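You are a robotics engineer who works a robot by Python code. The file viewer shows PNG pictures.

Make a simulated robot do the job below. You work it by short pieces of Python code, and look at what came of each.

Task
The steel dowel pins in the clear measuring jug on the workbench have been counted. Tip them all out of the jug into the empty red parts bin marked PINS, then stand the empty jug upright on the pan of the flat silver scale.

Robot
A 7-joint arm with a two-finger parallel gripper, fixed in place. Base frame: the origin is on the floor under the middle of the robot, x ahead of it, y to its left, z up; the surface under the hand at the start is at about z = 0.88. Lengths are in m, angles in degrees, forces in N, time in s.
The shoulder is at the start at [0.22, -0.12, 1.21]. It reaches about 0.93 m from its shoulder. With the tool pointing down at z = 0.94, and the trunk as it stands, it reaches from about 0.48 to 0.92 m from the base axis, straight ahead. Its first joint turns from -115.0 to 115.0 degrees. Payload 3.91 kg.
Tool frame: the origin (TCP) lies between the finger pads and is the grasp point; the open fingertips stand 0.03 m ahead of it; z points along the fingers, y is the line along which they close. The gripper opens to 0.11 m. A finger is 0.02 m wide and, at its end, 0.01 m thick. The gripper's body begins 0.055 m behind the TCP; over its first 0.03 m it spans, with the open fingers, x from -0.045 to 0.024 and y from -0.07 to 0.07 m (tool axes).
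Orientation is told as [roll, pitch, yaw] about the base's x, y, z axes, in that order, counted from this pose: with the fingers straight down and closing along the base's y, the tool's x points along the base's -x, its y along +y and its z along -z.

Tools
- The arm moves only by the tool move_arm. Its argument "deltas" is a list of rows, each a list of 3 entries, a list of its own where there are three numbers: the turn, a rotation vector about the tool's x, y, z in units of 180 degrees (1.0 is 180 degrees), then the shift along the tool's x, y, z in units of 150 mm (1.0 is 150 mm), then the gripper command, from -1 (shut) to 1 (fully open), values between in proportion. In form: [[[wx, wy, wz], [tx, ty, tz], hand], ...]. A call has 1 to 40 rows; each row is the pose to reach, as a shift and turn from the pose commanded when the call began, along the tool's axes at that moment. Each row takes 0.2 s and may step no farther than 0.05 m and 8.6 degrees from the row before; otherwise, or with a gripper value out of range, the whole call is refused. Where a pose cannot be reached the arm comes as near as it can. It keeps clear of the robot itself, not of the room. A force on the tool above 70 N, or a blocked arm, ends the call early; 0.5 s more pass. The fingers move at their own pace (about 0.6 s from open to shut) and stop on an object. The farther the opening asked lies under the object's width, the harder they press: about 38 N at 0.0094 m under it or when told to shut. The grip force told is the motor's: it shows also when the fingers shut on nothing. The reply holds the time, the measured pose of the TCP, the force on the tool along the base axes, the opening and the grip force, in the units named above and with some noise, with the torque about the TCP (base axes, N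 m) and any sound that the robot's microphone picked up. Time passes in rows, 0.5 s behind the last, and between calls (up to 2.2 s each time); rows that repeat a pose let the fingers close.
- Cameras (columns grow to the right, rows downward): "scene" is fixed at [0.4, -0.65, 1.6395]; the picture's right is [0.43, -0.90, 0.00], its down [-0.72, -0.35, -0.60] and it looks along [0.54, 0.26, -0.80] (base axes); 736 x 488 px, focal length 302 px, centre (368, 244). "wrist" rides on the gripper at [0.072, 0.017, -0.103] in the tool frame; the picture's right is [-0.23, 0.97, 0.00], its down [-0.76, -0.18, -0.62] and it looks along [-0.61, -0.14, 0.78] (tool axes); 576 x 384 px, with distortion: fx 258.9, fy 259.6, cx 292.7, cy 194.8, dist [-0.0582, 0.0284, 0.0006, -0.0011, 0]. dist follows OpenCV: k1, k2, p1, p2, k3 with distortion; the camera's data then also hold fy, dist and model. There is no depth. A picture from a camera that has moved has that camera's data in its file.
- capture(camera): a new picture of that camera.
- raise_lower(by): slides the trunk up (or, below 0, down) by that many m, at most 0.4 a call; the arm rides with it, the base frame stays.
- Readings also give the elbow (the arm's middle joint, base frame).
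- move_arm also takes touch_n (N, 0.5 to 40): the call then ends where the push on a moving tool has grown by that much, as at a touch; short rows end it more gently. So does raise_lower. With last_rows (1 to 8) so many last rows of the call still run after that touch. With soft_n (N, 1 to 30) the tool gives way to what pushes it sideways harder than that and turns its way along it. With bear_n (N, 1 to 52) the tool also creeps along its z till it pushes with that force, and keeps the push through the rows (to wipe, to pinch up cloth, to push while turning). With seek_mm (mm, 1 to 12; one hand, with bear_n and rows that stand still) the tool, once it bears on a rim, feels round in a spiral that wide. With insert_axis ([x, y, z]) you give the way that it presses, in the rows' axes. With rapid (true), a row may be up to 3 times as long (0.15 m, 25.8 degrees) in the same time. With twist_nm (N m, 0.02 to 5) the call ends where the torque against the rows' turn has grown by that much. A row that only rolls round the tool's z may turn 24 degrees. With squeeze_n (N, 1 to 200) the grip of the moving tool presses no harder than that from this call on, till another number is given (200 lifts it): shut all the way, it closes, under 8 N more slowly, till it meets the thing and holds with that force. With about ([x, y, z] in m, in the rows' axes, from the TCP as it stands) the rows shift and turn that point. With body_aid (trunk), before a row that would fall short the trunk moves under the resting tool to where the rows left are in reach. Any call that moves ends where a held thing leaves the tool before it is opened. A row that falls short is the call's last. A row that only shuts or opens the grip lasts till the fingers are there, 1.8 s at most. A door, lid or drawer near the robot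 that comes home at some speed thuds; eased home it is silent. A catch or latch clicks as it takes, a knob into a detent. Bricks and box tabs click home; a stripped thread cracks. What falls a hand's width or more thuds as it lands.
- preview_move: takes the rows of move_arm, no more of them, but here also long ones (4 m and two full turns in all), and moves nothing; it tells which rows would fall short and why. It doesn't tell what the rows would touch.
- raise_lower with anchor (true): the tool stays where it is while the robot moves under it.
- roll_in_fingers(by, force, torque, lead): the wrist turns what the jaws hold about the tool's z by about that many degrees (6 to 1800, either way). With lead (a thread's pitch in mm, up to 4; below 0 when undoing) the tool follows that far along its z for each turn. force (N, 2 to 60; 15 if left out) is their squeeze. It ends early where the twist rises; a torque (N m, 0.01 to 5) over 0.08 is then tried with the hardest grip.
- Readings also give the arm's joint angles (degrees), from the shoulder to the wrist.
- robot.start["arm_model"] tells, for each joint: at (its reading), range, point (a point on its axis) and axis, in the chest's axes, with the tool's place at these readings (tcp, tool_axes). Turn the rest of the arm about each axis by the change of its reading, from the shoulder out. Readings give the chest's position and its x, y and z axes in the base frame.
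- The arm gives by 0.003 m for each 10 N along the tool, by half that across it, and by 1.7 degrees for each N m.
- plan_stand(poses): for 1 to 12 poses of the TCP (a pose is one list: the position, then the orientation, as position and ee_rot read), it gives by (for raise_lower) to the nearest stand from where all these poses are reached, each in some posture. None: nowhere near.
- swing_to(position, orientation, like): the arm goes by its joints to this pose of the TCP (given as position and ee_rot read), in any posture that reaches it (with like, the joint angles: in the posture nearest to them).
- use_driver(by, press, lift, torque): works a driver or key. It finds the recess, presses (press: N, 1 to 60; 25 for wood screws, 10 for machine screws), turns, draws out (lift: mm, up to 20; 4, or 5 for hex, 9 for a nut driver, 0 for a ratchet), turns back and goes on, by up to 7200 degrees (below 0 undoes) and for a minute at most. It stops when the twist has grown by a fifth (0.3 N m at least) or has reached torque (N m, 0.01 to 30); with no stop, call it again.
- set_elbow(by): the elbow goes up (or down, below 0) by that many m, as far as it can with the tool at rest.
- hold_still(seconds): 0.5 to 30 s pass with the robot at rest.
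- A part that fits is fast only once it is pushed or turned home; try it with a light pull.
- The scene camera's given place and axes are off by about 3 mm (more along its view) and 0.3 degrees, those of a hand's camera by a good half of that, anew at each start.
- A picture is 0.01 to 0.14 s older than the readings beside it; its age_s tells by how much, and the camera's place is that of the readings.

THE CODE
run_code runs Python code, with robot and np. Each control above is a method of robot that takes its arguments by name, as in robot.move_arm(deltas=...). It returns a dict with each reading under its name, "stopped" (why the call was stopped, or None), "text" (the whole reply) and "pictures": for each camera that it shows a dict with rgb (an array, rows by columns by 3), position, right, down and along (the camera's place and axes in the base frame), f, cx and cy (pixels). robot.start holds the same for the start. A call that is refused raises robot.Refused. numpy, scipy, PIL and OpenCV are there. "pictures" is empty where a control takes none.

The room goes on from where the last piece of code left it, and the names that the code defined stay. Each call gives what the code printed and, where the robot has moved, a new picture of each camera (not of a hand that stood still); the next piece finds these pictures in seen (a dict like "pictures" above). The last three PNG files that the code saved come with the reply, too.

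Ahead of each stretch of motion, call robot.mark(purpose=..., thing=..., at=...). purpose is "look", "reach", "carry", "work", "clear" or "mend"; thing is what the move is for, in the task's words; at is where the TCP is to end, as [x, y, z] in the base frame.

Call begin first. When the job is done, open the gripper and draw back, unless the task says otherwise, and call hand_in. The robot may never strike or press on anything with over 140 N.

Request:
begin()

```text
The code runs in /workdir/runs/start0.
time_s: 0.0
position: [0.5106, -0.2202, 1.2775]
ee_rot: [0.0, 0.0, 0.0]
force: [0.7, -0.1, -0.3]
torque: [0.01, 0.02, 0.0]
opening: 0.1101
gripper_force: 0.0
joint angles: [27.6, -8.0, 7.8, 123.4, 1.2, 64.6, -20.4]
elbow: [0.2078, -0.1075, 1.5928]
trunk travel left (down, up): [-0.785, 0.205]
chest position: [0.2217, -0.0003, 1.2096]
chest axes: [[1.0, 0.0004, -0.0006], [-0.0004, 1.0, 0.0006], [0.0006, -0.0006, 1.0]]
at 0 s; pictures: scene, wrist
```

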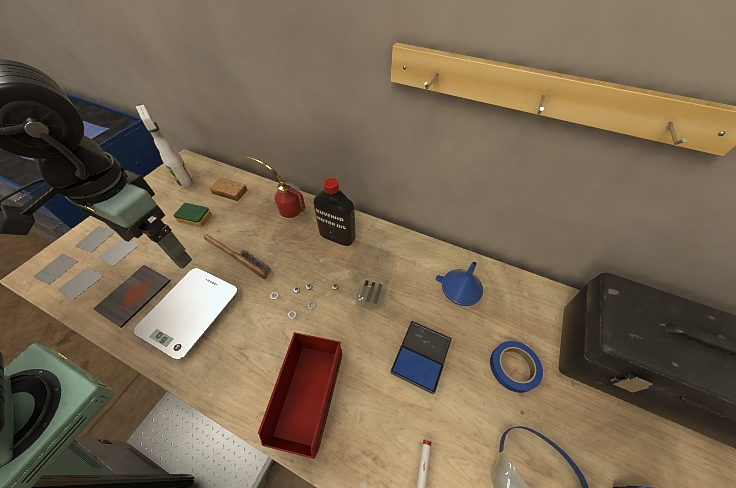

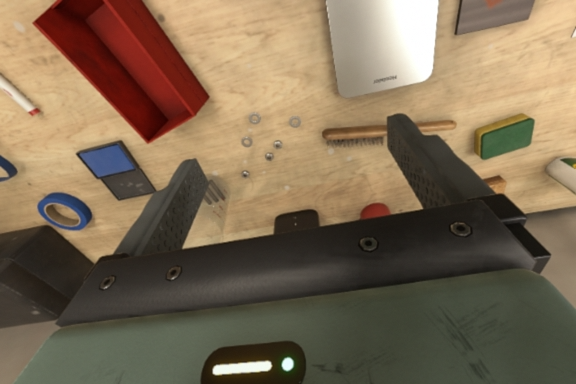

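```python
from PIL import Image
import cv2, json
s=robot.start
print({k:v for k,v in s.items() if k not in('pictures','text')})
for c,p in s['pictures'].items():
    print(c,{k:v for k,v in p.items() if k!='rgb'})
sc=s['pictures']['scene']; wr=s['pictures']['wrist']
def crop(p,box,f,name):
    im=Image.fromarray(np.asarray(p['rgb']).astype(np.uint8)).crop(box)
    im=im.resize((im.width*f,im.height*f),Image.BICUBIC); im.save(name)
crop(sc,(320,225,430,325),9,'a.png')
crop(sc,(120,240,360,470),4,'b.png')
crop(wr,(0,0,576,384),2,'c.png')
```

```text
{'stopped': None, 'time_s': 0.0, 'position': [0.5106, -0.2202, 1.2775], 'ee_rot': [0.0, 0.0, 0.0], 'force': [0.7, -0.1, -0.3], 'torque': [0.01, 0.02, 0.0], 'opening': 0.1101, 'gripper_force': 0.0, 'joint angles': [27.6, -8.0, 7.8, 123.4, 1.2, 64.6, -20.4], 'elbow': [0.2078, -0.1075, 1.5928], 'trunk travel left (down, up)': [-0.785, 0.205], 'chest position': [0.2217, -0.0003, 1.2096], 'chest axes': [[1.0, 0.0004, -0.0006], [-0.0004, 1.0, 0.0006], [0.0006, -0.0006, 1.0]], 'arm_model': {'at': [27.63, -8.05, 7.84, 123.38, 1.19, 64.6, -20.4], 'range': [[-112.0, 112.0], [-18.0, 155.0], [-147.0, 147.0], [2.0, 147.0], [-164.0, 164.0], [-115.0, 115.0], [-172.0, 172.0]], 'point': [[-0.0007, -0.1194, -0.0996], [-0.0008, -0.1193, 0.0004], [-0.015, -0.1118, 0.1138], [-0.0129, -0.107, 0.3835], [0.0944, -0.146, 0.3715], [0.2893, -0.2185, 0.2729], [0.2893, -0.2186, 0.2029]], 'axis': [[0.0006, -0.0006, -1.0], [0.4638, 0.8859, -0.0002], [-0.1246, 0.0655, 0.99], [0.3398, 0.9403, -0.0194], [0.847, -0.315, -0.4283], [0.3482, 0.9374, -0.0007], [0.0004, -0.0009, -1.0]], 'slides': [False, False, False, False, False, False, False], 'tcp': [0.2894, -0.2187, 0.0679], 'tool_axes': [[-1.0, -0.0004, -0.0004], [-0.0004, 1.0, -0.0009], [0.0004, -0.0009, -1.0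]]}}
scene {'position': array([ 0.4   , -0.65  ,  1.6395]), 'right': array([ 0.4312, -0.9022,  0.    ]), 'down': array([-0.7224, -0.3453, -0.5991]), 'along': array([ 0.5405,  0.2583, -0.8007]), 'f': 301.8, 'cx': 368.0, 'cy': 244.0, 'age_s': 0.125}
wrist {'position': array([ 0.4392, -0.2044,  1.3793]), 'right': array([2.241e-01, 9.745e-01, 2.000e-04]), 'down': array([ 0.7622, -0.1755,  0.6231]), 'along': array([ 0.6074, -0.1395, -0.7821]), 'f': 258.9, 'cx': 292.7, 'cy': 194.8, 'fy': 259.6, 'dist': array([-0.0582,  0.0284,  0.0006, -0.0011,  0.    ]), 'model': 'radial', 'age_s': 0.033}
at 0 s; pictures: a.png, b.png, c.png
```

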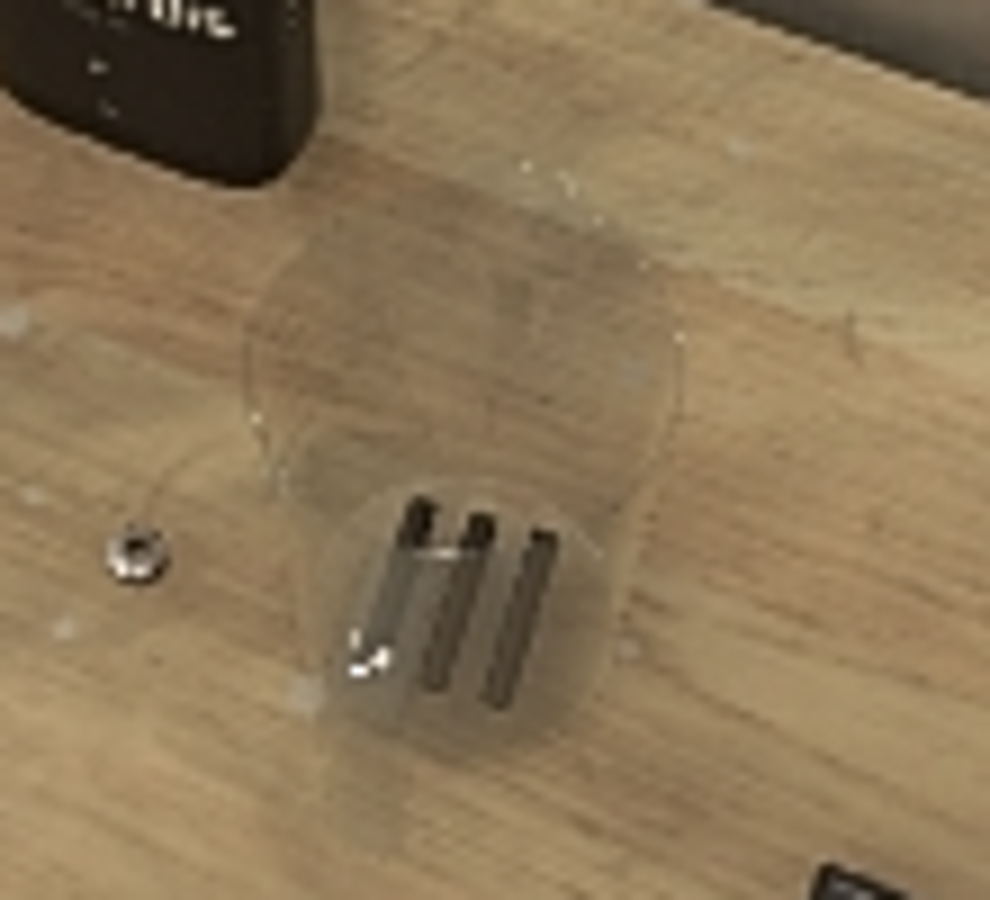

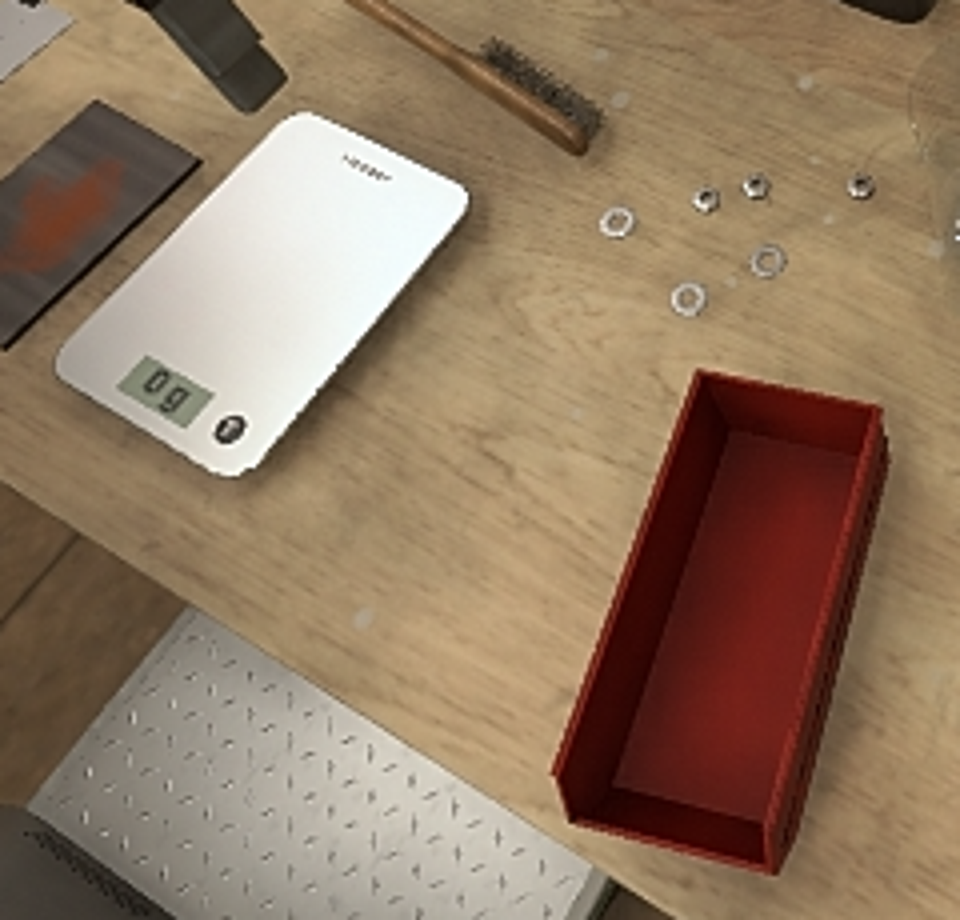

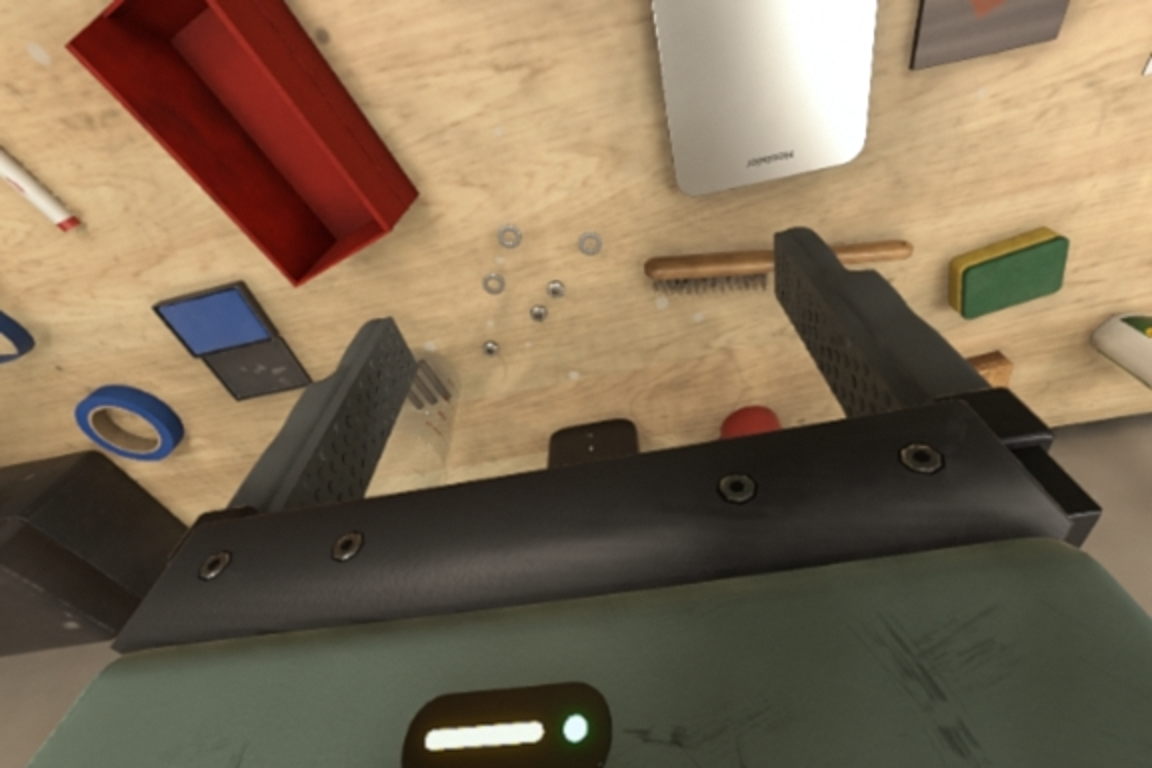

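```python
def cap(c):
    r=robot.capture(camera=c)
    return r['pictures'][c]
def avg(c,n=8):
    ps=[cap(c) for _ in range(n)]
    p=dict(ps[-1]); p['rgb']=np.mean([q['rgb'].astype(float) for q in ps],0); return p
sc=avg('scene',12); wr=avg('wrist',12)
def enh(p,box,f,name,lo=1,hi=99):
    a=np.asarray(p['rgb'],float)[box[1]:box[3],box[0]:box[2]]
    l=np.percentile(a,lo,axis=(0,1)); h=np.percentile(a,hi,axis=(0,1))
    a=cv2.resize(a,None,fx=f,fy=f,interpolation=cv2.INTER_CUBIC)
    a=np.clip((a-l)/(h-l),0,1)*255
    Image.fromarray(a.astype(np.uint8)).save(name)
enh(sc,(330,225,420,325),10,'a.png',12,99.5)
enh(wr,(170,155,260,255),10,'b.png',35,99.8)
def ray(p,u,v):
    if 'dist' in p:
        K=np.array([[p['f'],0,p['cx']],[0,p['fy'],p['cy']],[0,0,1]])
        x,y=cv2.undistortPoints(np.array([[[u,v]]],float),K,np.array(p['dist']))[0,0]
    else: x,y=(u-p['cx'])/p['f'],(v-p['cy'])/p['f']
    d=x*p['right']+y*p['down']+p['along']; return d/np.linalg.norm(d)
def onz(p,u,v,z):
    d=ray(p,u,v); return p['position']+d*(z-p['position'][2])/d[2]
def tri(obs):
    A=np.zeros((3,3));b=np.zeros(3)
    for p,u,v in obs:
        d=ray(p,u,v);M=np.eye(3)-np.outer(d,d);A+=M;b+=M@p['position']
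    X=np.linalg.solve(A,b)
    return X,[float(np.linalg.norm(np.cross(X-p['position'],ray(p,u,v)))) for p,u,v in obs]
def proj(p,X):
    X=np.atleast_2d(X)-p['position']; z=X@p['along']; x=X@p['right']/z; y=X@p['down']/z
    if 'dist' in p:
        k1,k2,p1,p2,k3=p['dist']; r2=x*x+y*y; k=1+k1*r2+k2*r2*r2
        x,y=x*k+2*p1*x*y+p2*(r2+2*x*x), y*k+p1*(r2+2*y*y)+2*p2*x*y
    return np.stack([p['cx']+p['f']*x,p['cy']+p.get('fy',p['f'])*y],1)
np.set_printoptions(precision=4,suppress=True)
B=lambda x,y:(120+x/4-.5,240+y/4-.5)
C=lambda x,y:(x/2-.5,y/2-.5)
for n,a,b in [('w1',(617,222),(590,243)),('w2',(688,298),(510,237)),('w3',(767,260),(494,283)),('n1',(706,199),(556,289)),('n2',(756,186),(539,313)),('n3',(860,186),(491,348)),
 ('binFL',(698,371),(389,230)),('binFR',(882,407),(297,286)),('binNR',(776,822),(68,46)),('logo',(366,168),(770,159))]:
    print(n,*tri([(sc,*B(*a)),(wr,*C(*b))]))
```

```text
w1 [ 0.6387 -0.2469  0.8857] [0.0014956846705090452, 0.001495684670509055]
w2 [ 0.614  -0.3228  0.8853] [0.002328047711552452, 0.002328047711552358]
w3 [ 0.6597 -0.3552  0.8839] [0.0014320261486844492, 0.0014320261486843353]
n1 [ 0.6798 -0.293   0.8867] [0.0014075233910230142, 0.0014075233910228959]
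n2 [ 0.704  -0.3187  0.886 ] [0.001406451595447398, 0.0014064515954472982]
n3 [ 0.7357 -0.385   0.8859] [0.0013397735224881101, 0.0013397735224881435]
binFL [ 0.5532 -0.3932  0.9782] [0.001712481628234145, 0.0017124816282340746]
binFR [ 0.5808 -0.4956  0.9756] [0.0019254248791488436, 0.0019254248791486924]
binNR [ 0.3911 -0.5443  0.9758] [0.0013829677568439828, 0.00138296775684417]
logo [ 0.5912 -0.074   0.9037] [0.0007650031988632258, 0.0007650031988632805]
at 0 s; pictures: a.png, b.png
```

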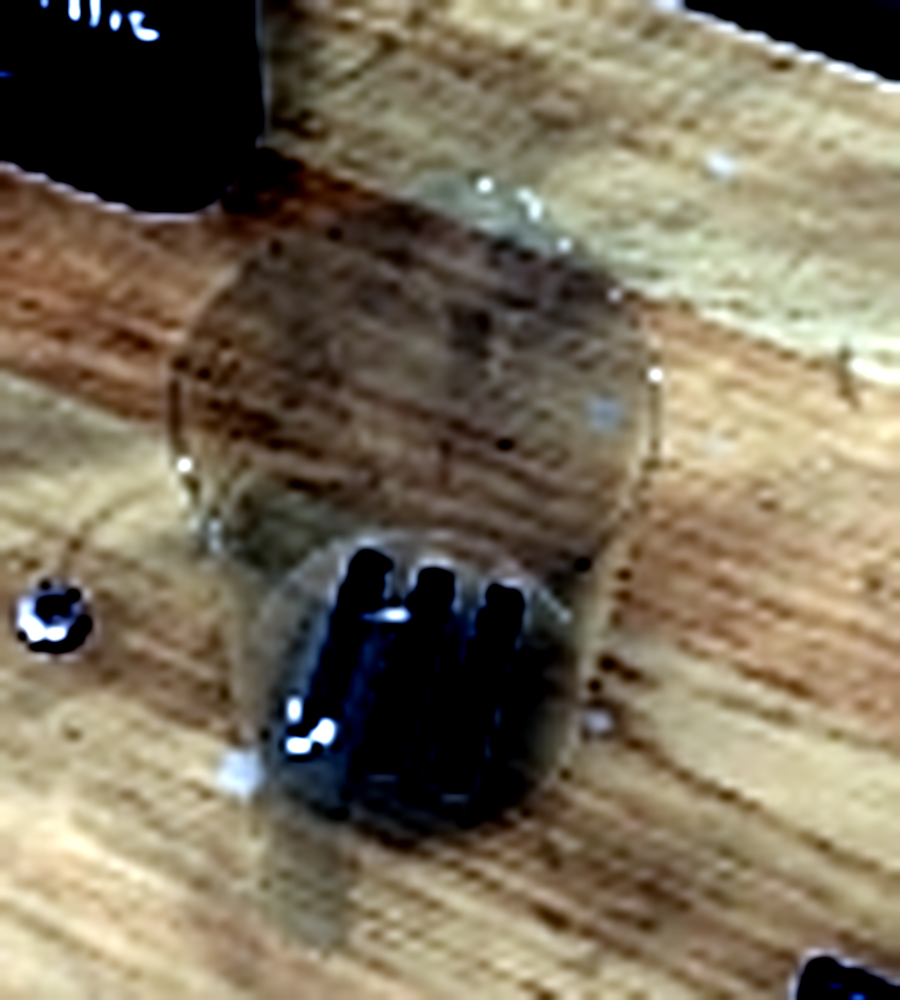

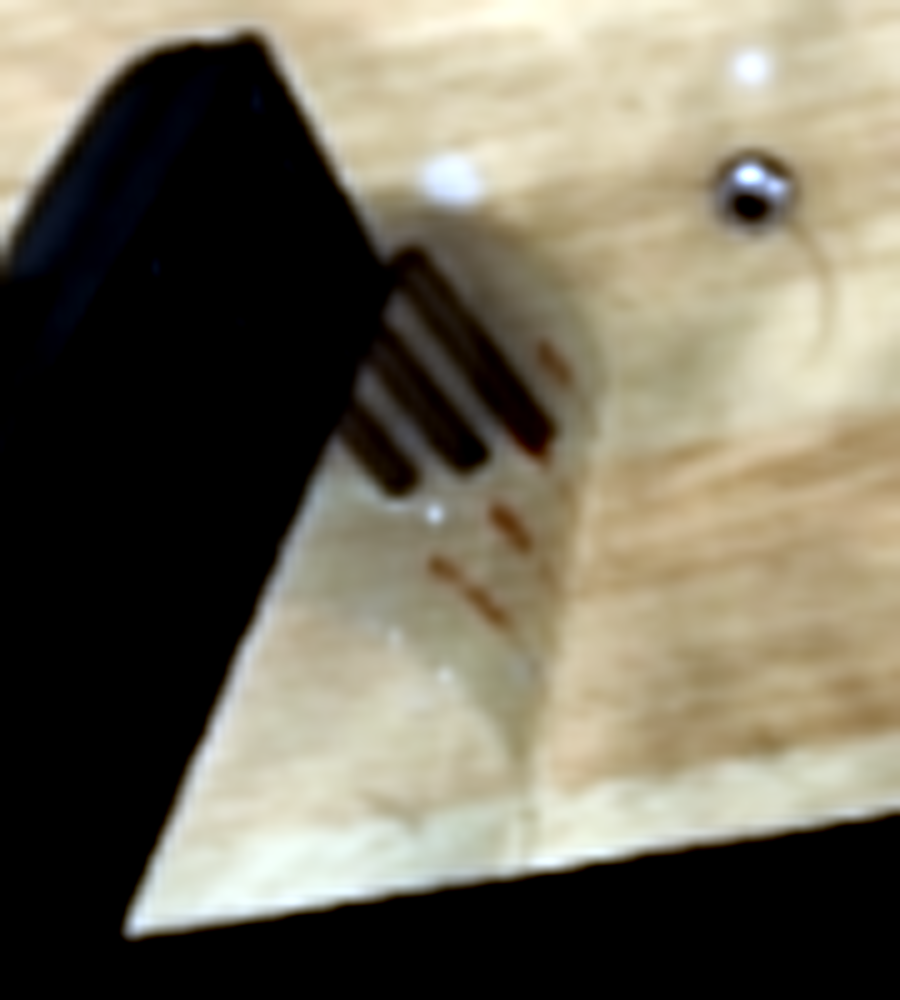

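```python
A=lambda x,y:(330+x/10-.5,225+y/10-.5)
W=lambda x,y:(170+x/10-.5,155+y/10-.5)
print('base c',onz(sc,*A(415,685),0.885),onz(sc,*A(250,685),0.885),onz(sc,*A(580,685),0.885))
for a,b in [((370,560),(540,440)),((435,580),(475,460)),((505,595),(405,485)),((305,750),(405,260))]:
    print('pin',*tri([(sc,*A(*a)),(wr,*W(*b))]))
for z in (0.98,1.0,1.01,1.02,1.03):
    l,r,c=onz(sc,*A(168,410),z),onz(sc,*A(662,410),z),onz(sc,*A(415,415),z)
    print(z,c,np.linalg.norm(l-r), 'near',onz(sc,*A(400,615),z),'spout',onz(sc,*A(485,180),z), 'wr rim',[np.linalg.norm(onz(wr,*W(*q),z)-c) for q in [(300,605),(395,637),(445,675),(520,770),(530,850)]])
for z in (0.9,0.93,0.96,0.99): print('handle',z,onz(sc,*A(305,940),z),onz(sc,*A(310,735),z))
enh(sc,(330,225,420,330),10,'a.png',2,99.8)
a=sc['rgb'][225:335,330:420]; 
sat=(a[...,2]+1)/(a[...,0]+1)
sat=cv2.resize(sat,None,fx=9,fy=9,interpolation=cv2.INTER_CUBIC)
l,h=np.percentile(sat,[2,95]); Image.fromarray((np.clip((sat-l)/(h-l),0,1)*255).astype(np.uint8)).save('b.png')
for n,q,z in [('scale',(305,110),.903),('scale',(475,192),.903),('scale',(235,482),.903),('scale',(48,370),.903),('disp',(165,392),.903),('btn',(229,430),.903),('binNL',(553,773),.977),('binNLlow',(570,822),.935),('binNRlow',(778,872),.935),('floor',(730,432),.887),('floor',(612,790),.887)]:
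    print(n,onz(sc,*B(*q),z))
for n,q,z in [('oil',(352,243),.883),('oil',(320,233),.883),('funnel',(461,290),.883),('pad',(412,321),.89),('pad',(451,337),.89),('pad',(434,393),.89),('pad',(391,372),.89),('wall',(420,237),.883),('wall',(560,283),.883),('edge',(200,407),.883),('edge',(50,315),.883)]:
    print(n,onz(sc,*q,z))
```

```text
base c [ 0.7592 -0.4876  0.885 ] [ 0.7394 -0.4462  0.885 ] [ 0.779  -0.5291  0.885 ]
pin [ 0.7896 -0.4595  0.89  ] [0.002298583380645266, 0.002298583380645104]
pin [ 0.7928 -0.4785  0.8885] [0.0025435325960894363, 0.002543532596089412]
pin [ 0.7964 -0.4986  0.889 ] [0.002260678599928717, 0.002260678599928755]
pin [ 0.7299 -0.469   0.8906] [0.0038689797323960967, 0.003868979732396264]
0.98 [ 0.7844 -0.4749  0.98  ] 0.1279904078614849 near [ 0.7298 -0.4965  0.98  ] spout [ 0.8616 -0.4598  0.98  ] wr rim [np.float64(0.026698237872255545), np.float64(0.016957178375818633), np.float64(0.016669313785075603), np.float64(0.03751561940784282), np.float64(0.0578236400334124)]
1.0 [ 0.7727 -0.4802  1.    ] 0.12410897017046182 near [ 0.7198 -0.5012  1.    ] spout [ 0.8476 -0.4655  1.    ] wr rim [np.float64(0.03360152953939841), np.float64(0.03426037719097241), np.float64(0.03517140796724135), np.float64(0.04556093584152558), np.float64(0.05708583343094004)]
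1.01 [ 0.7669 -0.4829  1.01  ] 0.12216825132495034 near [ 0.7148 -0.5035  1.01  ] spout [ 0.8406 -0.4684  1.01  ] wr rim [np.float64(0.04031360769163825), np.float64(0.04344116679734199), np.float64(0.04454201974524711), np.float64(0.05183273291210393), np.float64(0.05932112870562128)]
1.02 [ 0.7611 -0.4855  1.02  ] 0.12022753247943874 near [ 0.7098 -0.5058  1.02  ] spout [ 0.8336 -0.4713  1.02  ] wr rim [np.float64(0.048096829078030125), np.float64(0.05273197957147408), np.float64(0.05393709476654082), np.float64(0.05900758725260227), np.float64(0.06309461034286633)]
1.03 [ 0.7552 -0.4882  1.03  ] 0.11828681363392723 near [ 0.7048 -0.5081  1.03  ] spout [ 0.8266 -0.4742  1.03  ] wr rim [np.float64(0.056510324668372316), np.float64(0.06208344010848051), np.float64(0.0633457492260103), np.float64(0.06679512206339276), np.float64(0.06815125096968354)]
handle 0.9 [ 0.6734 -0.4964  0.9   ] [ 0.7262 -0.4717  0.9   ]
handle 0.93 [ 0.6623 -0.5027  0.93  ] [ 0.713  -0.4789  0.93  ]
handle 0.96 [ 0.6512 -0.5089  0.96  ] [ 0.6998 -0.4861  0.96  ]
handle 0.99 [ 0.6402 -0.5151  0.99  ] [ 0.6865 -0.4934  0.99  ]
scale [ 0.6083 -0.      0.903 ]
scale [ 0.6084 -0.1548  0.903 ]
scale [ 0.3941 -0.1551  0.903 ]
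scale [0.3939 0.0029 0.903 ]
disp [ 0.4154 -0.0744  0.903 ]
btn [ 0.4152 -0.1282  0.903 ]
binNL [ 0.3612 -0.4404  0.977 ]
binNLlow [ 0.3459 -0.4473  0.935 ]
binNRlow [ 0.3726 -0.5491  0.935 ]
floor [ 0.5484 -0.3978  0.887 ]
floor [ 0.3632 -0.4447  0.887 ]
oil [ 0.8925 -0.359   0.883 ]
oil [ 0.8839 -0.2475  0.883 ]
funnel [ 0.8777 -0.7114  0.883 ]
pad [ 0.7294 -0.6196  0.89  ]
pad [ 0.732  -0.7232  0.89  ]
pad [ 0.5901 -0.7248  0.89  ]
pad [ 0.5897 -0.6194  0.89  ]
wall [ 1.0072 -0.5434  0.883 ]
wall [ 1.0215 -0.9604  0.883 ]
edge [ 0.3396 -0.2637  0.883 ]
edge [0.3327 0.256  0.883 ]
at 0 s; pictures: a.png, b.png
```

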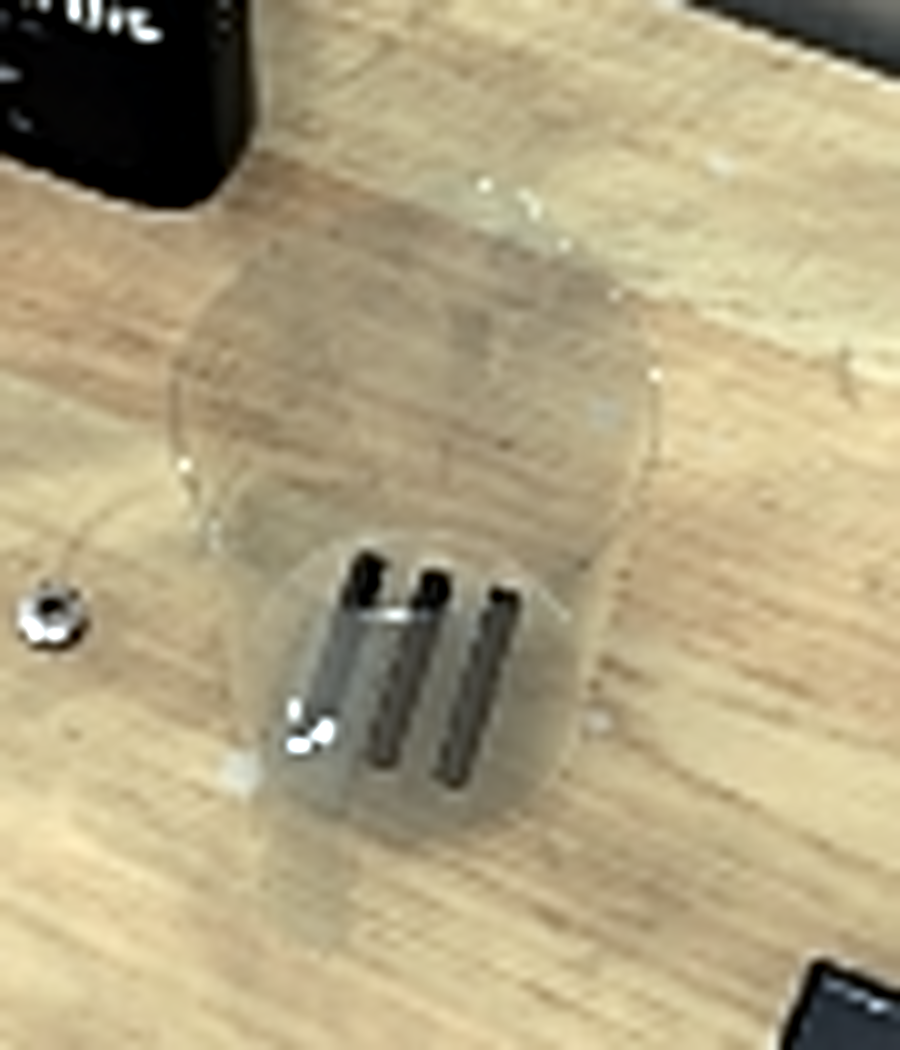

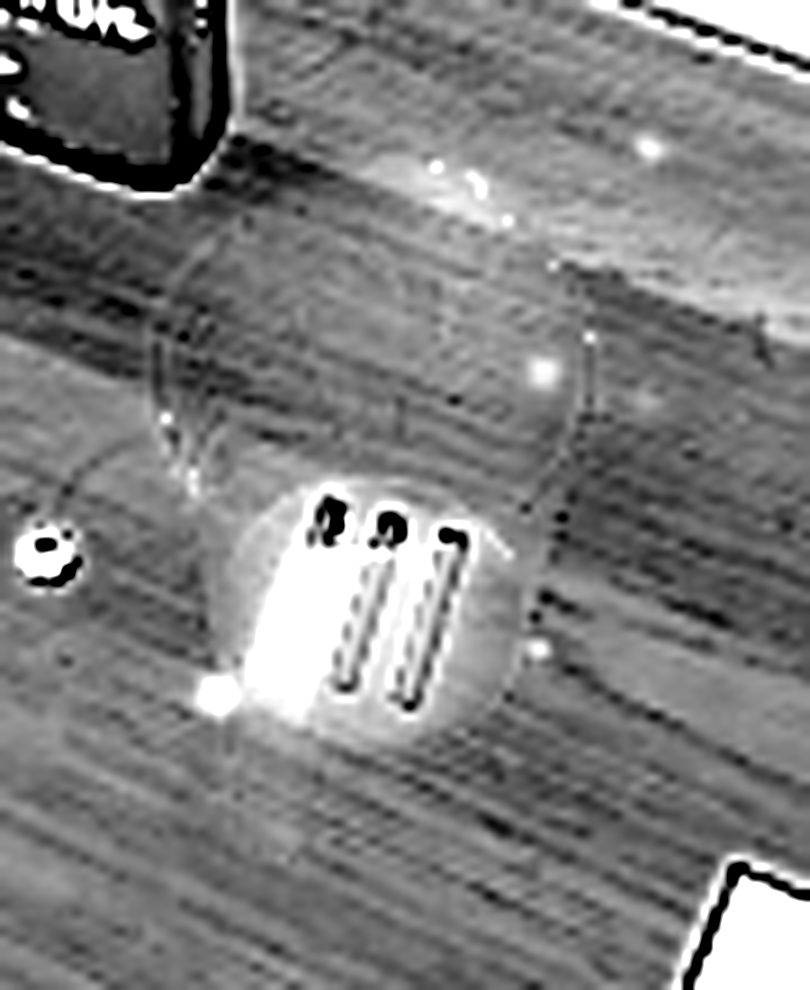

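```python
from scipy.spatial.transform import Rotation as Rot, Slerp
R0=np.diag([-1.,1,-1])
def Rz(a): return Rot.from_euler('z',a,degrees=True).as_matrix()
def Ry(a): return Rot.from_euler('y',a,degrees=True).as_matrix()
def Rtool(yaw,p): return Rz(yaw)@Ry(p-90)@R0
def Rof(e): return Rot.from_euler('xyz',e,degrees=True).as_matrix()@R0
def eul(R): return Rot.from_matrix(R@R0.T).as_euler('xyz',degrees=True)
cmd=[np.array(s['position']),Rof(s['ee_rot'])]
def rows(poses,g,base=None):
    P,R=base or cmd; out=[]
    for i,(p,r) in enumerate(poses):
        gi=g[i] if hasattr(g,'__len__') else g
        out.append([(Rot.from_matrix(R.T@r).as_rotvec()/np.pi).tolist(),(R.T@(p-P)/0.15).tolist(),float(gi)])
    return out
J=np.array([0.760,-0.485,0.883]); jyaw=9.5
def plan(p,pyaw,tmax,syaw,lip=np.array([0.45,-0.473,0.98])):
    tj=np.array([-0.10,0,0.11]); lj=np.array([0.07,0,0.14])
    G=J+Rz(jyaw)@tj; Rg=Rtool(jyaw,p)
    ps=[(G-0.08*Rg[:,2],Rg),(G,Rg),(G+[0,0,.12],Rg)]
    for t,dz in [(30,.13),(60,.08),(80,.04),(95,.01),(110,0),(120,0),(tmax,0),(100,.02),(60,.1),(30,.14)]:
        Rj=Rz(pyaw)@Ry(t); ps.append((lip+[0,0,dz]+Rj@(tj-lj),Rtool(pyaw,p+t)))
    S=np.array([0.52,-0.077,0.903])
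    ps+= [(S+[0,0,.08]+Rz(syaw)@tj,Rtool(syaw,p)),(S+Rz(syaw)@tj,Rtool(syaw,p))]
    ps.append((ps[-1][0]-0.1*ps[-1][1][:,2],ps[-1][1]))
    return ps
for a in [(45,15,130,70),(45,25,135,60),(50,15,130,50),(45,15,130,90)]:
    r=robot.preview_move(deltas=rows(plan(*a),1)); print(a,r['text'])
crop(sc,(0,50,220,280),5,'a.png')
```

```text
(45, 15, 130, 70) every row is in reach
(45, 25, 135, 60) would fall short: row 14, 15, 16 (row 14: joint 4 at its end (1 is at the shoulder); short by 0.107 m and 11.0 degrees; the last pose is in reach with the trunk moved by -0.1 m; with body_aid the robot looks for a place from which the rows are in reach)
(50, 15, 130, 50) would fall short: row 14, 15, 16 (row 14: joint 4 at its end (1 is at the shoulder); short by 0.166 m and 18.0 degrees; the last pose is in reach with the trunk moved by -0.15 m; with body_aid the robot looks for a place from which the rows are in reach)
(45, 15, 130, 90) every row is in reach
at 0 s; pictures: scene, wrist, a.png
```

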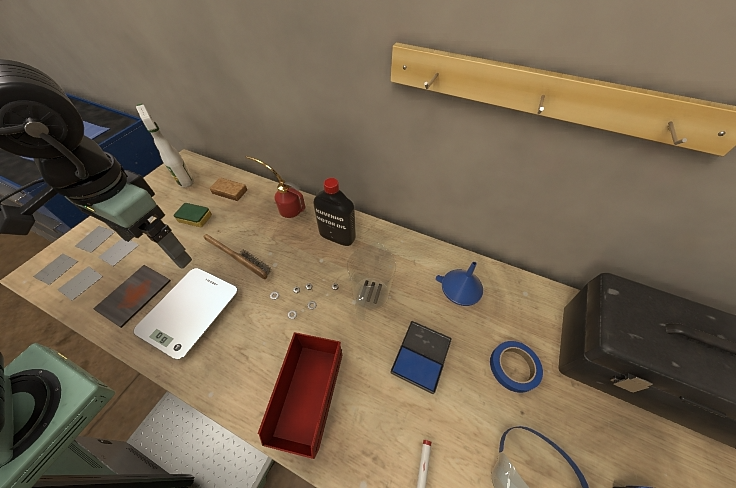

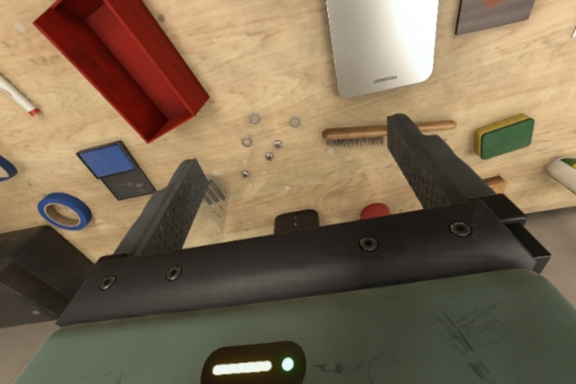

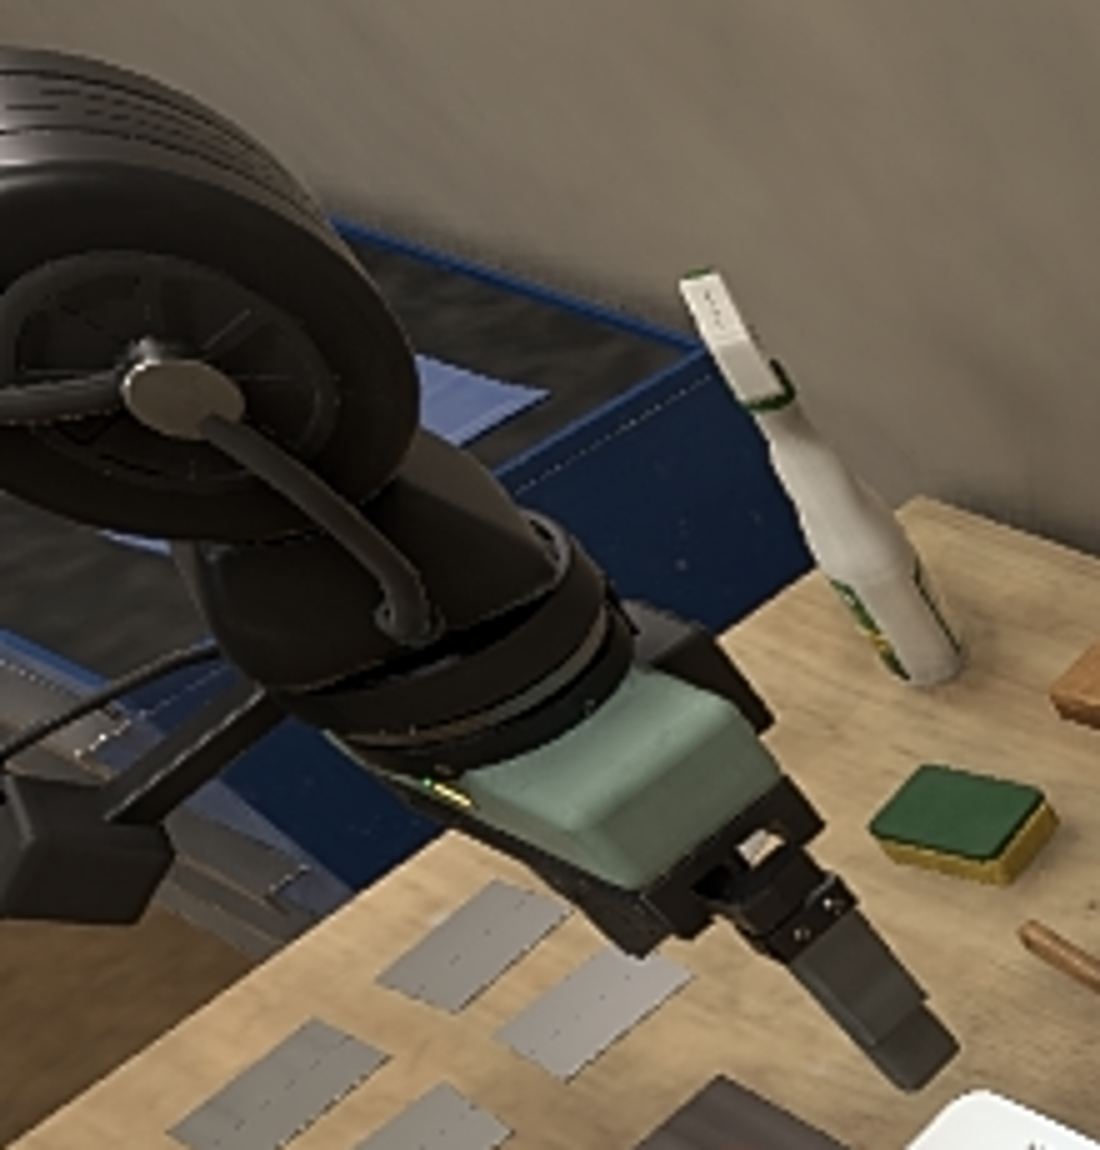

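```python
Rs=Rof(s['ee_rot']); Ps=np.array(s['position'])
camT={k:Rs.T@wr[k] for k in('right','down','along')}; camT['position']=Rs.T@(wr['position']-Ps)
def wcam(P,R):
    p=dict(wr); 
    for k in('right','down','along'): p[k]=R@camT[k]
    p['position']=P+R@camT['position']; return p
def ony(p,u,v,y):
    d=ray(p,u,v); return p['position']+d*(y-p['position'][1])/d[1]
print('cam px',proj(sc,wr['position']))
for q in [(135,922),(172,860),(0,915),(160,825),(30,830),(910,1090),(958,1048)]:
    print(q,[Rs.T@(ony(sc,q[0]/5,50+q[1]/5,y)-Ps) for y in((-0.218,-0.2) if q[0]<500 else (-0.28,))])
G=J+Rz(jyaw)@np.array([-0.10,0,0.11]); Rg=Rtool(jyaw,45)
Pre=G-0.07*Rg[:,2]
def bez(pts,t):
    pts=[np.array(p,float) for p in pts]
    while len(pts)>1: pts=[(1-t)*a+t*b for a,b in zip(pts[:-1],pts[1:])]
    return pts[0]
ctrl=[Ps,Pre-0.10*Rg[:,2],Pre]
def way(t):
    k=min(1,t/0.9)
    return bez(ctrl,t),Rtool(jyaw*k,90-45*k)
hp=np.array([J+Rz(jyaw)@np.array(v) for v in [(-.06,0,.13),(-.095,0,.13),(-.095,0,.02),(0,0,0),(0,0,.14),(.07,0,.14)]])
for t in (.2,.3,.4,.5,.6,.8,1):
    P,R=way(t); c=wcam(P,R); d=hp[1]-c['position']
    print(t,P,c['position'],np.degrees(np.arctan2(d[1],d[0]))-jyaw,proj(c,hp).round().tolist())
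```

```text
cam px [[ 30.7427 220.9702]]
(135, 922) [array([ 0.085 ,  0.0022, -0.1   ]), array([ 0.084 ,  0.0202, -0.0891])]
(172, 860) [array([ 0.0713,  0.0022, -0.1066]), array([ 0.0697,  0.0202, -0.096 ])]
(0, 915) [array([ 0.0977,  0.0022, -0.1166]), array([ 0.0971,  0.0202, -0.1064])]
(160, 825) [array([ 0.0673,  0.0022, -0.1143]), array([ 0.0655,  0.0202, -0.104 ])]
(30, 830) [array([ 0.0822,  0.0022, -0.1275]), array([ 0.081 ,  0.0202, -0.1177])]
(910, 1090) [array([ 0.0084, -0.0598,  0.0369])]
(958, 1048) [array([-0.0104, -0.0598,  0.0388])]
0.2 [ 0.525  -0.3281  1.2155] [ 0.4365 -0.3156  1.3034] -48.34425232996357 [[205.0, 183.0], [192.0, 168.0], [206.0, 126.0], [234.0, 157.0], [224.0, 210.0], [244.0, 231.0]]
0.3 [ 0.5333 -0.3727  1.1873] [ 0.4373 -0.3622  1.2672] -40.6532897677041 [[222.0, 174.0], [208.0, 158.0], [218.0, 109.0], [246.0, 142.0], [241.0, 202.0], [259.0, 222.0]]
0.4 [ 0.5424 -0.4111  1.161 ] [ 0.4396 -0.4028  1.2323] -32.84770762242599 [[239.0, 166.0], [226.0, 149.0], [230.0, 93.0], [257.0, 128.0], [257.0, 194.0], [274.0, 214.0]]
0.5 [ 0.5522 -0.4431  1.1366] [ 0.4435 -0.4373  1.1987] -25.372570283351614 [[255.0, 159.0], [243.0, 143.0], [243.0, 76.0], [268.0, 114.0], [273.0, 188.0], [287.0, 207.0]]
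0.6 [ 0.5628 -0.469   1.114 ] [ 0.449  -0.4657  1.1665] -18.645406816369633 [[271.0, 155.0], [260.0, 138.0], [254.0, 60.0], [277.0, 100.0], [286.0, 183.0], [298.0, 200.0]]
0.8 [ 0.5862 -0.5018  1.0745] [ 0.465  -0.5038  1.1066] -8.599786784581134 [[294.0, 150.0], [287.0, 136.0], [270.0, 29.0], [288.0, 74.0], [305.0, 176.0], [312.0, 188.0]]
1 [ 0.6126 -0.5097  1.0425] [ 0.4892 -0.5143  1.064 ] -5.10192523435013 [[305.0, 163.0], [299.0, 153.0], [276.0, 17.0], [292.0, 65.0], [313.0, 185.0], [317.0, 192.0]]
at 0 s; pictures: none, as the robot has not moved
```

```python
def go(poses,g,**k):
    r=robot.move_arm(deltas=rows(poses,g),**k)
    if r['stopped'] is None: cmd[0],cmd[1]=poses[-1][0].copy(),poses[-1][1].copy()
    else: cmd[0],cmd[1]=np.array(r['position']),Rof(r['ee_rot'])
    print(r['text']); return r
def ease(n):
    u=np.arange(1,n+1)/n; return 0.4*u+0.6*(3*u*u-2*u**3)
robot.mark(purpose='reach',thing='clear measuring jug (its handle)',at=G.tolist())
r=go([way(0.42*u) for u in ease(8)],1)
w1=avg('wrist',10)
enh(w1,(185,80,315,230),7,'a.png',4,99.8)
```

```text
time_s: 2.7
position: [0.5438, -0.4175, 1.1576]
ee_rot: [0.2, -20.8, 4.5]
force: [0.1, -0.5, -0.6]
torque: [0.02, 0.02, 0.01]
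opening: 0.1101
gripper_force: 0.0
joint angles: [46.7, 14.6, -4.2, 122.0, 32.2, 35.5, -80.4]
elbow: [0.3093, -0.2195, 1.5699]
joints allow a turn about the tool's z of: [280.0, -180.0]
trunk travel left (down, up): [-0.785, 0.205]
chest position: [0.2214, -0.0021, 1.2096]
chest axes: [[1.0, 0.0, -0.0007], [0.0, 1.0, 0.0009], [0.0007, -0.0009, 1.0]]
at 3 s; pictures: scene, wrist, a.png
```

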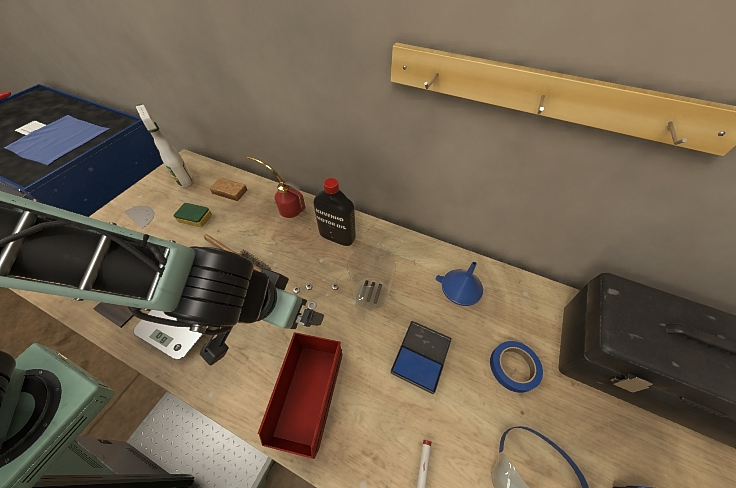

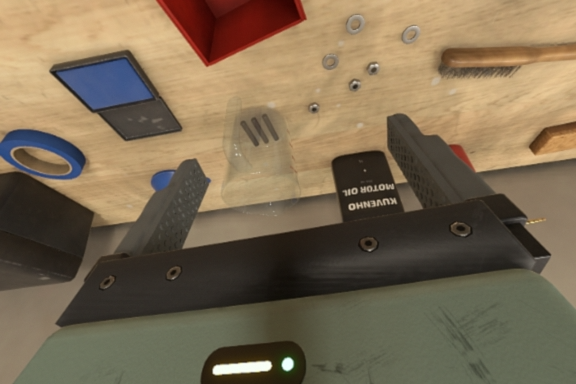

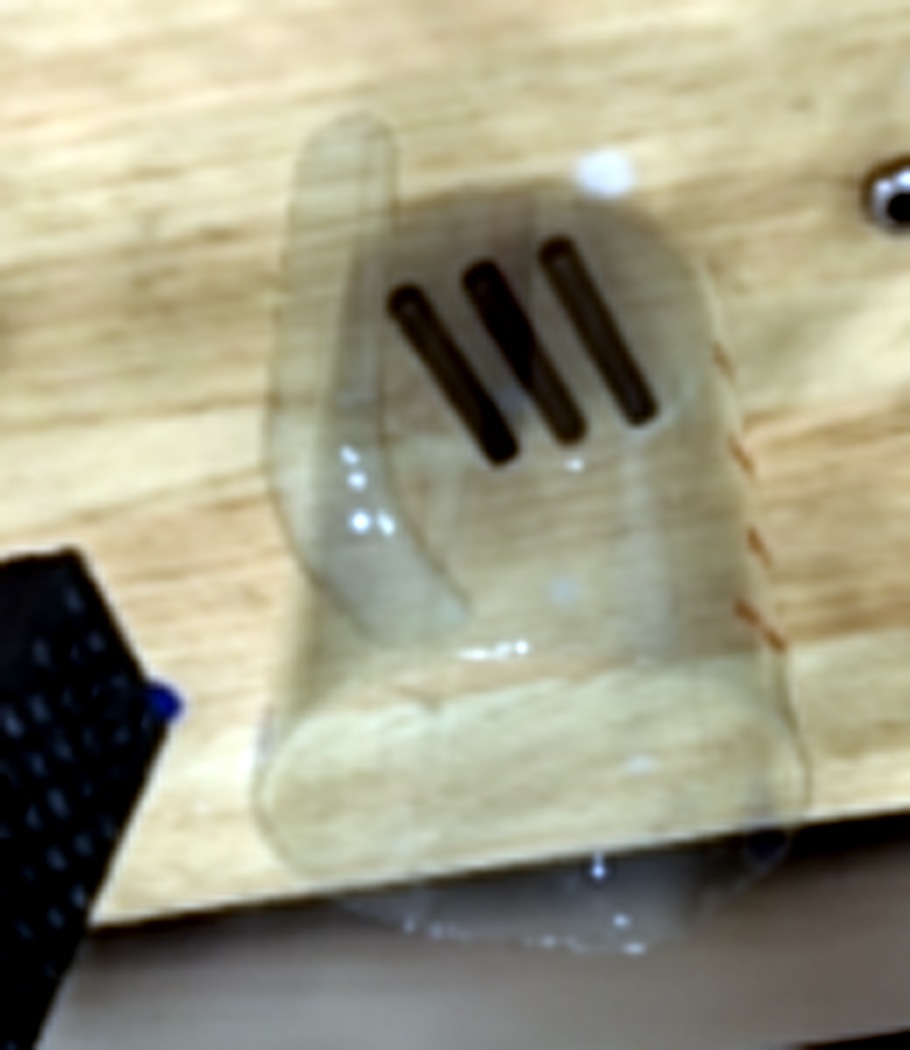

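```python
W1=lambda x,y:(185+x/7-.5,80+y/7-.5)
for a,b in [((368,562),(640,415)),((435,580),(570,435)),((505,598),(503,452)),((382,760),(482,275)),((452,778),(403,298))]:
    print('pin',*tri([(sc,*A(*a)),(w1,*W1(*b))]))
print('pin ww',*tri([(wr,*W(540,440)),(w1,*W1(640,415))]),*tri([(wr,*W(405,262)),(w1,*W1(556,250))]))
print('spot',*tri([(wr,*W(452,180)),(w1,*W1(605,172))]),*tri([(sc,*A(240,773)),(w1,*W1(605,172))]))
print('tip',*tri([(sc,*A(305,920)),(w1,*W1(348,140))]))
for q in [(640,415),(570,435),(503,452),(556,250),(482,275),(403,298)]: print(onz(w1,*W1(*q),0.889))
from scipy.optimize import least_squares
rim1=[(255,800),(275,860),(330,900),(410,925),(460,935),(810,780),(790,850),(730,900),(790,720),(475,655),(515,648),(290,720)]
rimS=[(168,410),(185,467),(215,540),(392,613),(662,410),(655,373),(615,295),(565,245),(640,500),(580,565),(190,320),(270,240)]
def res(x):
    return [np.linalg.norm(onz(w1,*W1(*q),x[2])[:2]-x[:2])-x[3] for q in rim1]+[np.linalg.norm(onz(sc,*A(*q),x[2])[:2]-x[:2])-x[3] for q in rimS]
f=least_squares(res,[.76,-.485,1.02,.06]); print(f.x,f.fun)
def onplane(p,u,v,o,n):
    d=ray(p,u,v); return p['position']+d*((o-p['position'])@n)/(d@n)
Jc=np.array([*f.x[:2],0])
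for yaw in (8,10,12):
    n=Rz(yaw)[:,1]
    print(yaw,[ (Rz(yaw).T@(onplane(w1,*W1(*q),Jc,n)-Jc))[[0,2]] for q in [(348,135),(340,230),(332,330),(325,430),(332,490),(350,540),(385,590),(420,625),(635,948)]])
crop(w1,(150,0,330,80),6,'a.png')
```

```text
pin [ 0.7833 -0.4612  0.8969] [0.0007206987103442103, 0.0007206987103441785]
pin [ 0.7863 -0.4806  0.8969] [0.00088578592378325, 0.0008857859237830879]
pin [ 0.7912 -0.4999  0.8943] [0.001129914071268231, 0.0011299140712681215]
pin [ 0.7324 -0.4899  0.8922] [0.0011949201393595904, 0.0011949201393595382]
pin [ 0.735  -0.5097  0.893 ] [0.0007635948708698498, 0.0007635948708697023]
pin ww [ 0.7963 -0.4625  0.8849] [0.00022700744423278371, 0.00022700744423295616] [ 0.7378 -0.4722  0.8842] [0.0008645186183484215, 0.0008645186183483027]
spot [ 0.7243 -0.4568  0.8753] [0.0004962137892451272, 0.0004962137892450413] [ 0.7146 -0.4556  0.8858] [0.0006681151978770781, 0.0006681151978771375]
tip [ 0.6696 -0.499   0.9206] [0.0010654522650201295, 0.0010654522650201028]
[ 0.7923 -0.462   0.889 ]
[ 0.7956 -0.4817  0.889 ]
[ 0.798  -0.5007  0.889 ]
[ 0.7327 -0.4709  0.889 ]
[ 0.7365 -0.49    0.889 ]
[ 0.7394 -0.5105  0.889 ]
[ 0.7617 -0.4849  1.0263  0.0593] [-0.0008  0.0005  0.0004 -0.0013 -0.0009 -0.0011 -0.0001  0.0016  0.0012
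 -0.0016 -0.0005  0.0004  0.0001 -0.0014  0.0019 -0.0002  0.0006 -0.0002
 -0.0008  0.0002  0.0011  0.0008  0.0002 -0.0001]
8 [array([-0.097,  0.923]), array([-0.0979,  0.9516]), array([-0.0986,  0.979 ]), array([-0.099 ,  1.0037]), array([-0.0954,  1.0145]), array([-0.0881,  1.02  ]), array([-0.0742,  1.0208]), array([-0.0594,  1.0184]), array([0.0623, 1.0298])]
10 [array([-0.0914,  0.9148]), array([-0.0922,  0.9442]), array([-0.0929,  0.9722]), array([-0.0933,  0.9976]), array([-0.0898,  1.0089]), array([-0.0828,  1.0149]), array([-0.0694,  1.0166]), array([-0.0554,  1.015 ]), array([0.0562, 1.033 ])]
12 [array([-0.0865,  0.9075]), array([-0.0873,  0.9375]), array([-0.0879,  0.9661]), array([-0.0883,  0.9921]), array([-0.0849,  1.0039]), array([-0.0781,  1.0105]), array([-0.0653,  1.0129]), array([-0.0519,  1.012 ]), array([0.0512, 1.0357])]
at 3 s; pictures: a.png
```

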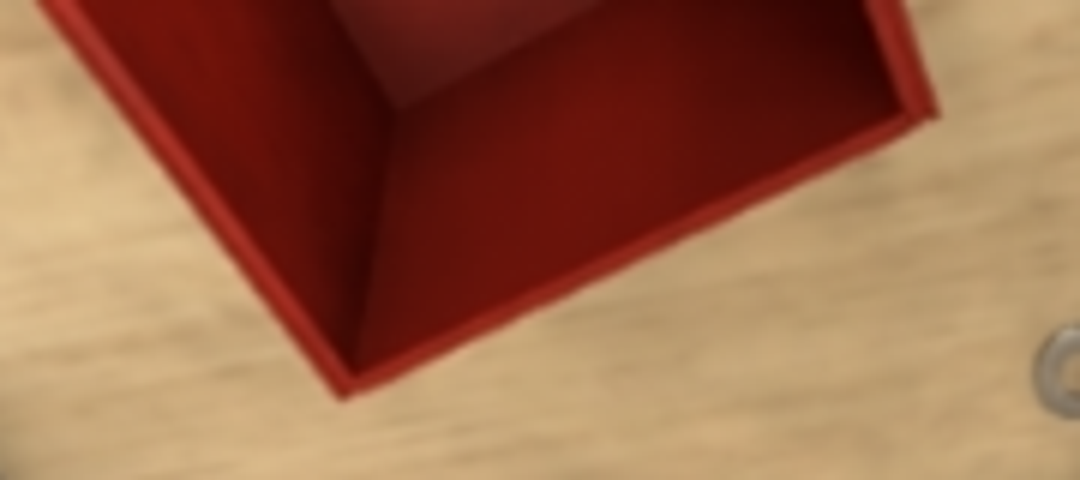

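```python
print(tri([(sc,*B(882,407)),(wr,*C(297,286)),(w1,150+343/6-.5,402/6-.5)]),tri([(sc,*B(698,371)),(wr,*C(389,230)),(w1,150+930/6-.5,118/6-.5)]))
J=np.array([0.7617,-0.485,0.883]); jyaw=9.3; pg=46
G=J+Rz(jyaw)@np.array([-0.094,0,0.105]); Rg=Rtool(jyaw,pg)
Pre=G-0.065*Rg[:,2]
P0,Ra=cmd[0].copy(),cmd[1].copy()
sl=Slerp([0,1],Rot.from_matrix([Ra,Rg]))
us=ease(7)
poses=[(bez([P0,Pre-0.06*Rg[:,2],Pre],u),sl(min(1,u/0.9)).as_matrix()) for u in us]
robot.mark(purpose='reach',thing='clear measuring jug (its handle)',at=G.tolist())
r=go(poses,1-0.9*us)
w2=avg('wrist',10)
enh(w2,(200,0,400,230),5,'a.png',4,99.8)
```

```text
(array([ 0.5809, -0.496 ,  0.9767]), [0.0022836838796505003, 0.0018549431983428514, 0.0013465979733978178]) (array([ 0.5535, -0.3937,  0.9786]), [0.0021101667189023666, 0.0014789118256738221, 0.0011731648174522046])
time_s: 4.5
position: [0.6225, -0.5077, 1.0343]
ee_rot: [0.1, -44.0, 9.2]
force: [0.1, 0.2, 0.1]
torque: [-0.05, 0.0, 0.0]
opening: 0.0606
gripper_force: 0.1
joint angles: [72.0, 45.2, 19.2, 107.9, 69.5, 29.3, -132.1]
elbow: [0.3226, -0.3987, 1.4511]
joints allow a turn about the tool's z of: [310.0, -160.0]
trunk travel left (down, up): [-0.785, 0.205]
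chest position: [0.2215, -0.0025, 1.2096]
chest axes: [[1.0, -0.0001, -0.0008], [0.0001, 1.0, 0.0012], [0.0008, -0.0012, 1.0]]
at 5 s; pictures: scene, wrist, a.png
```

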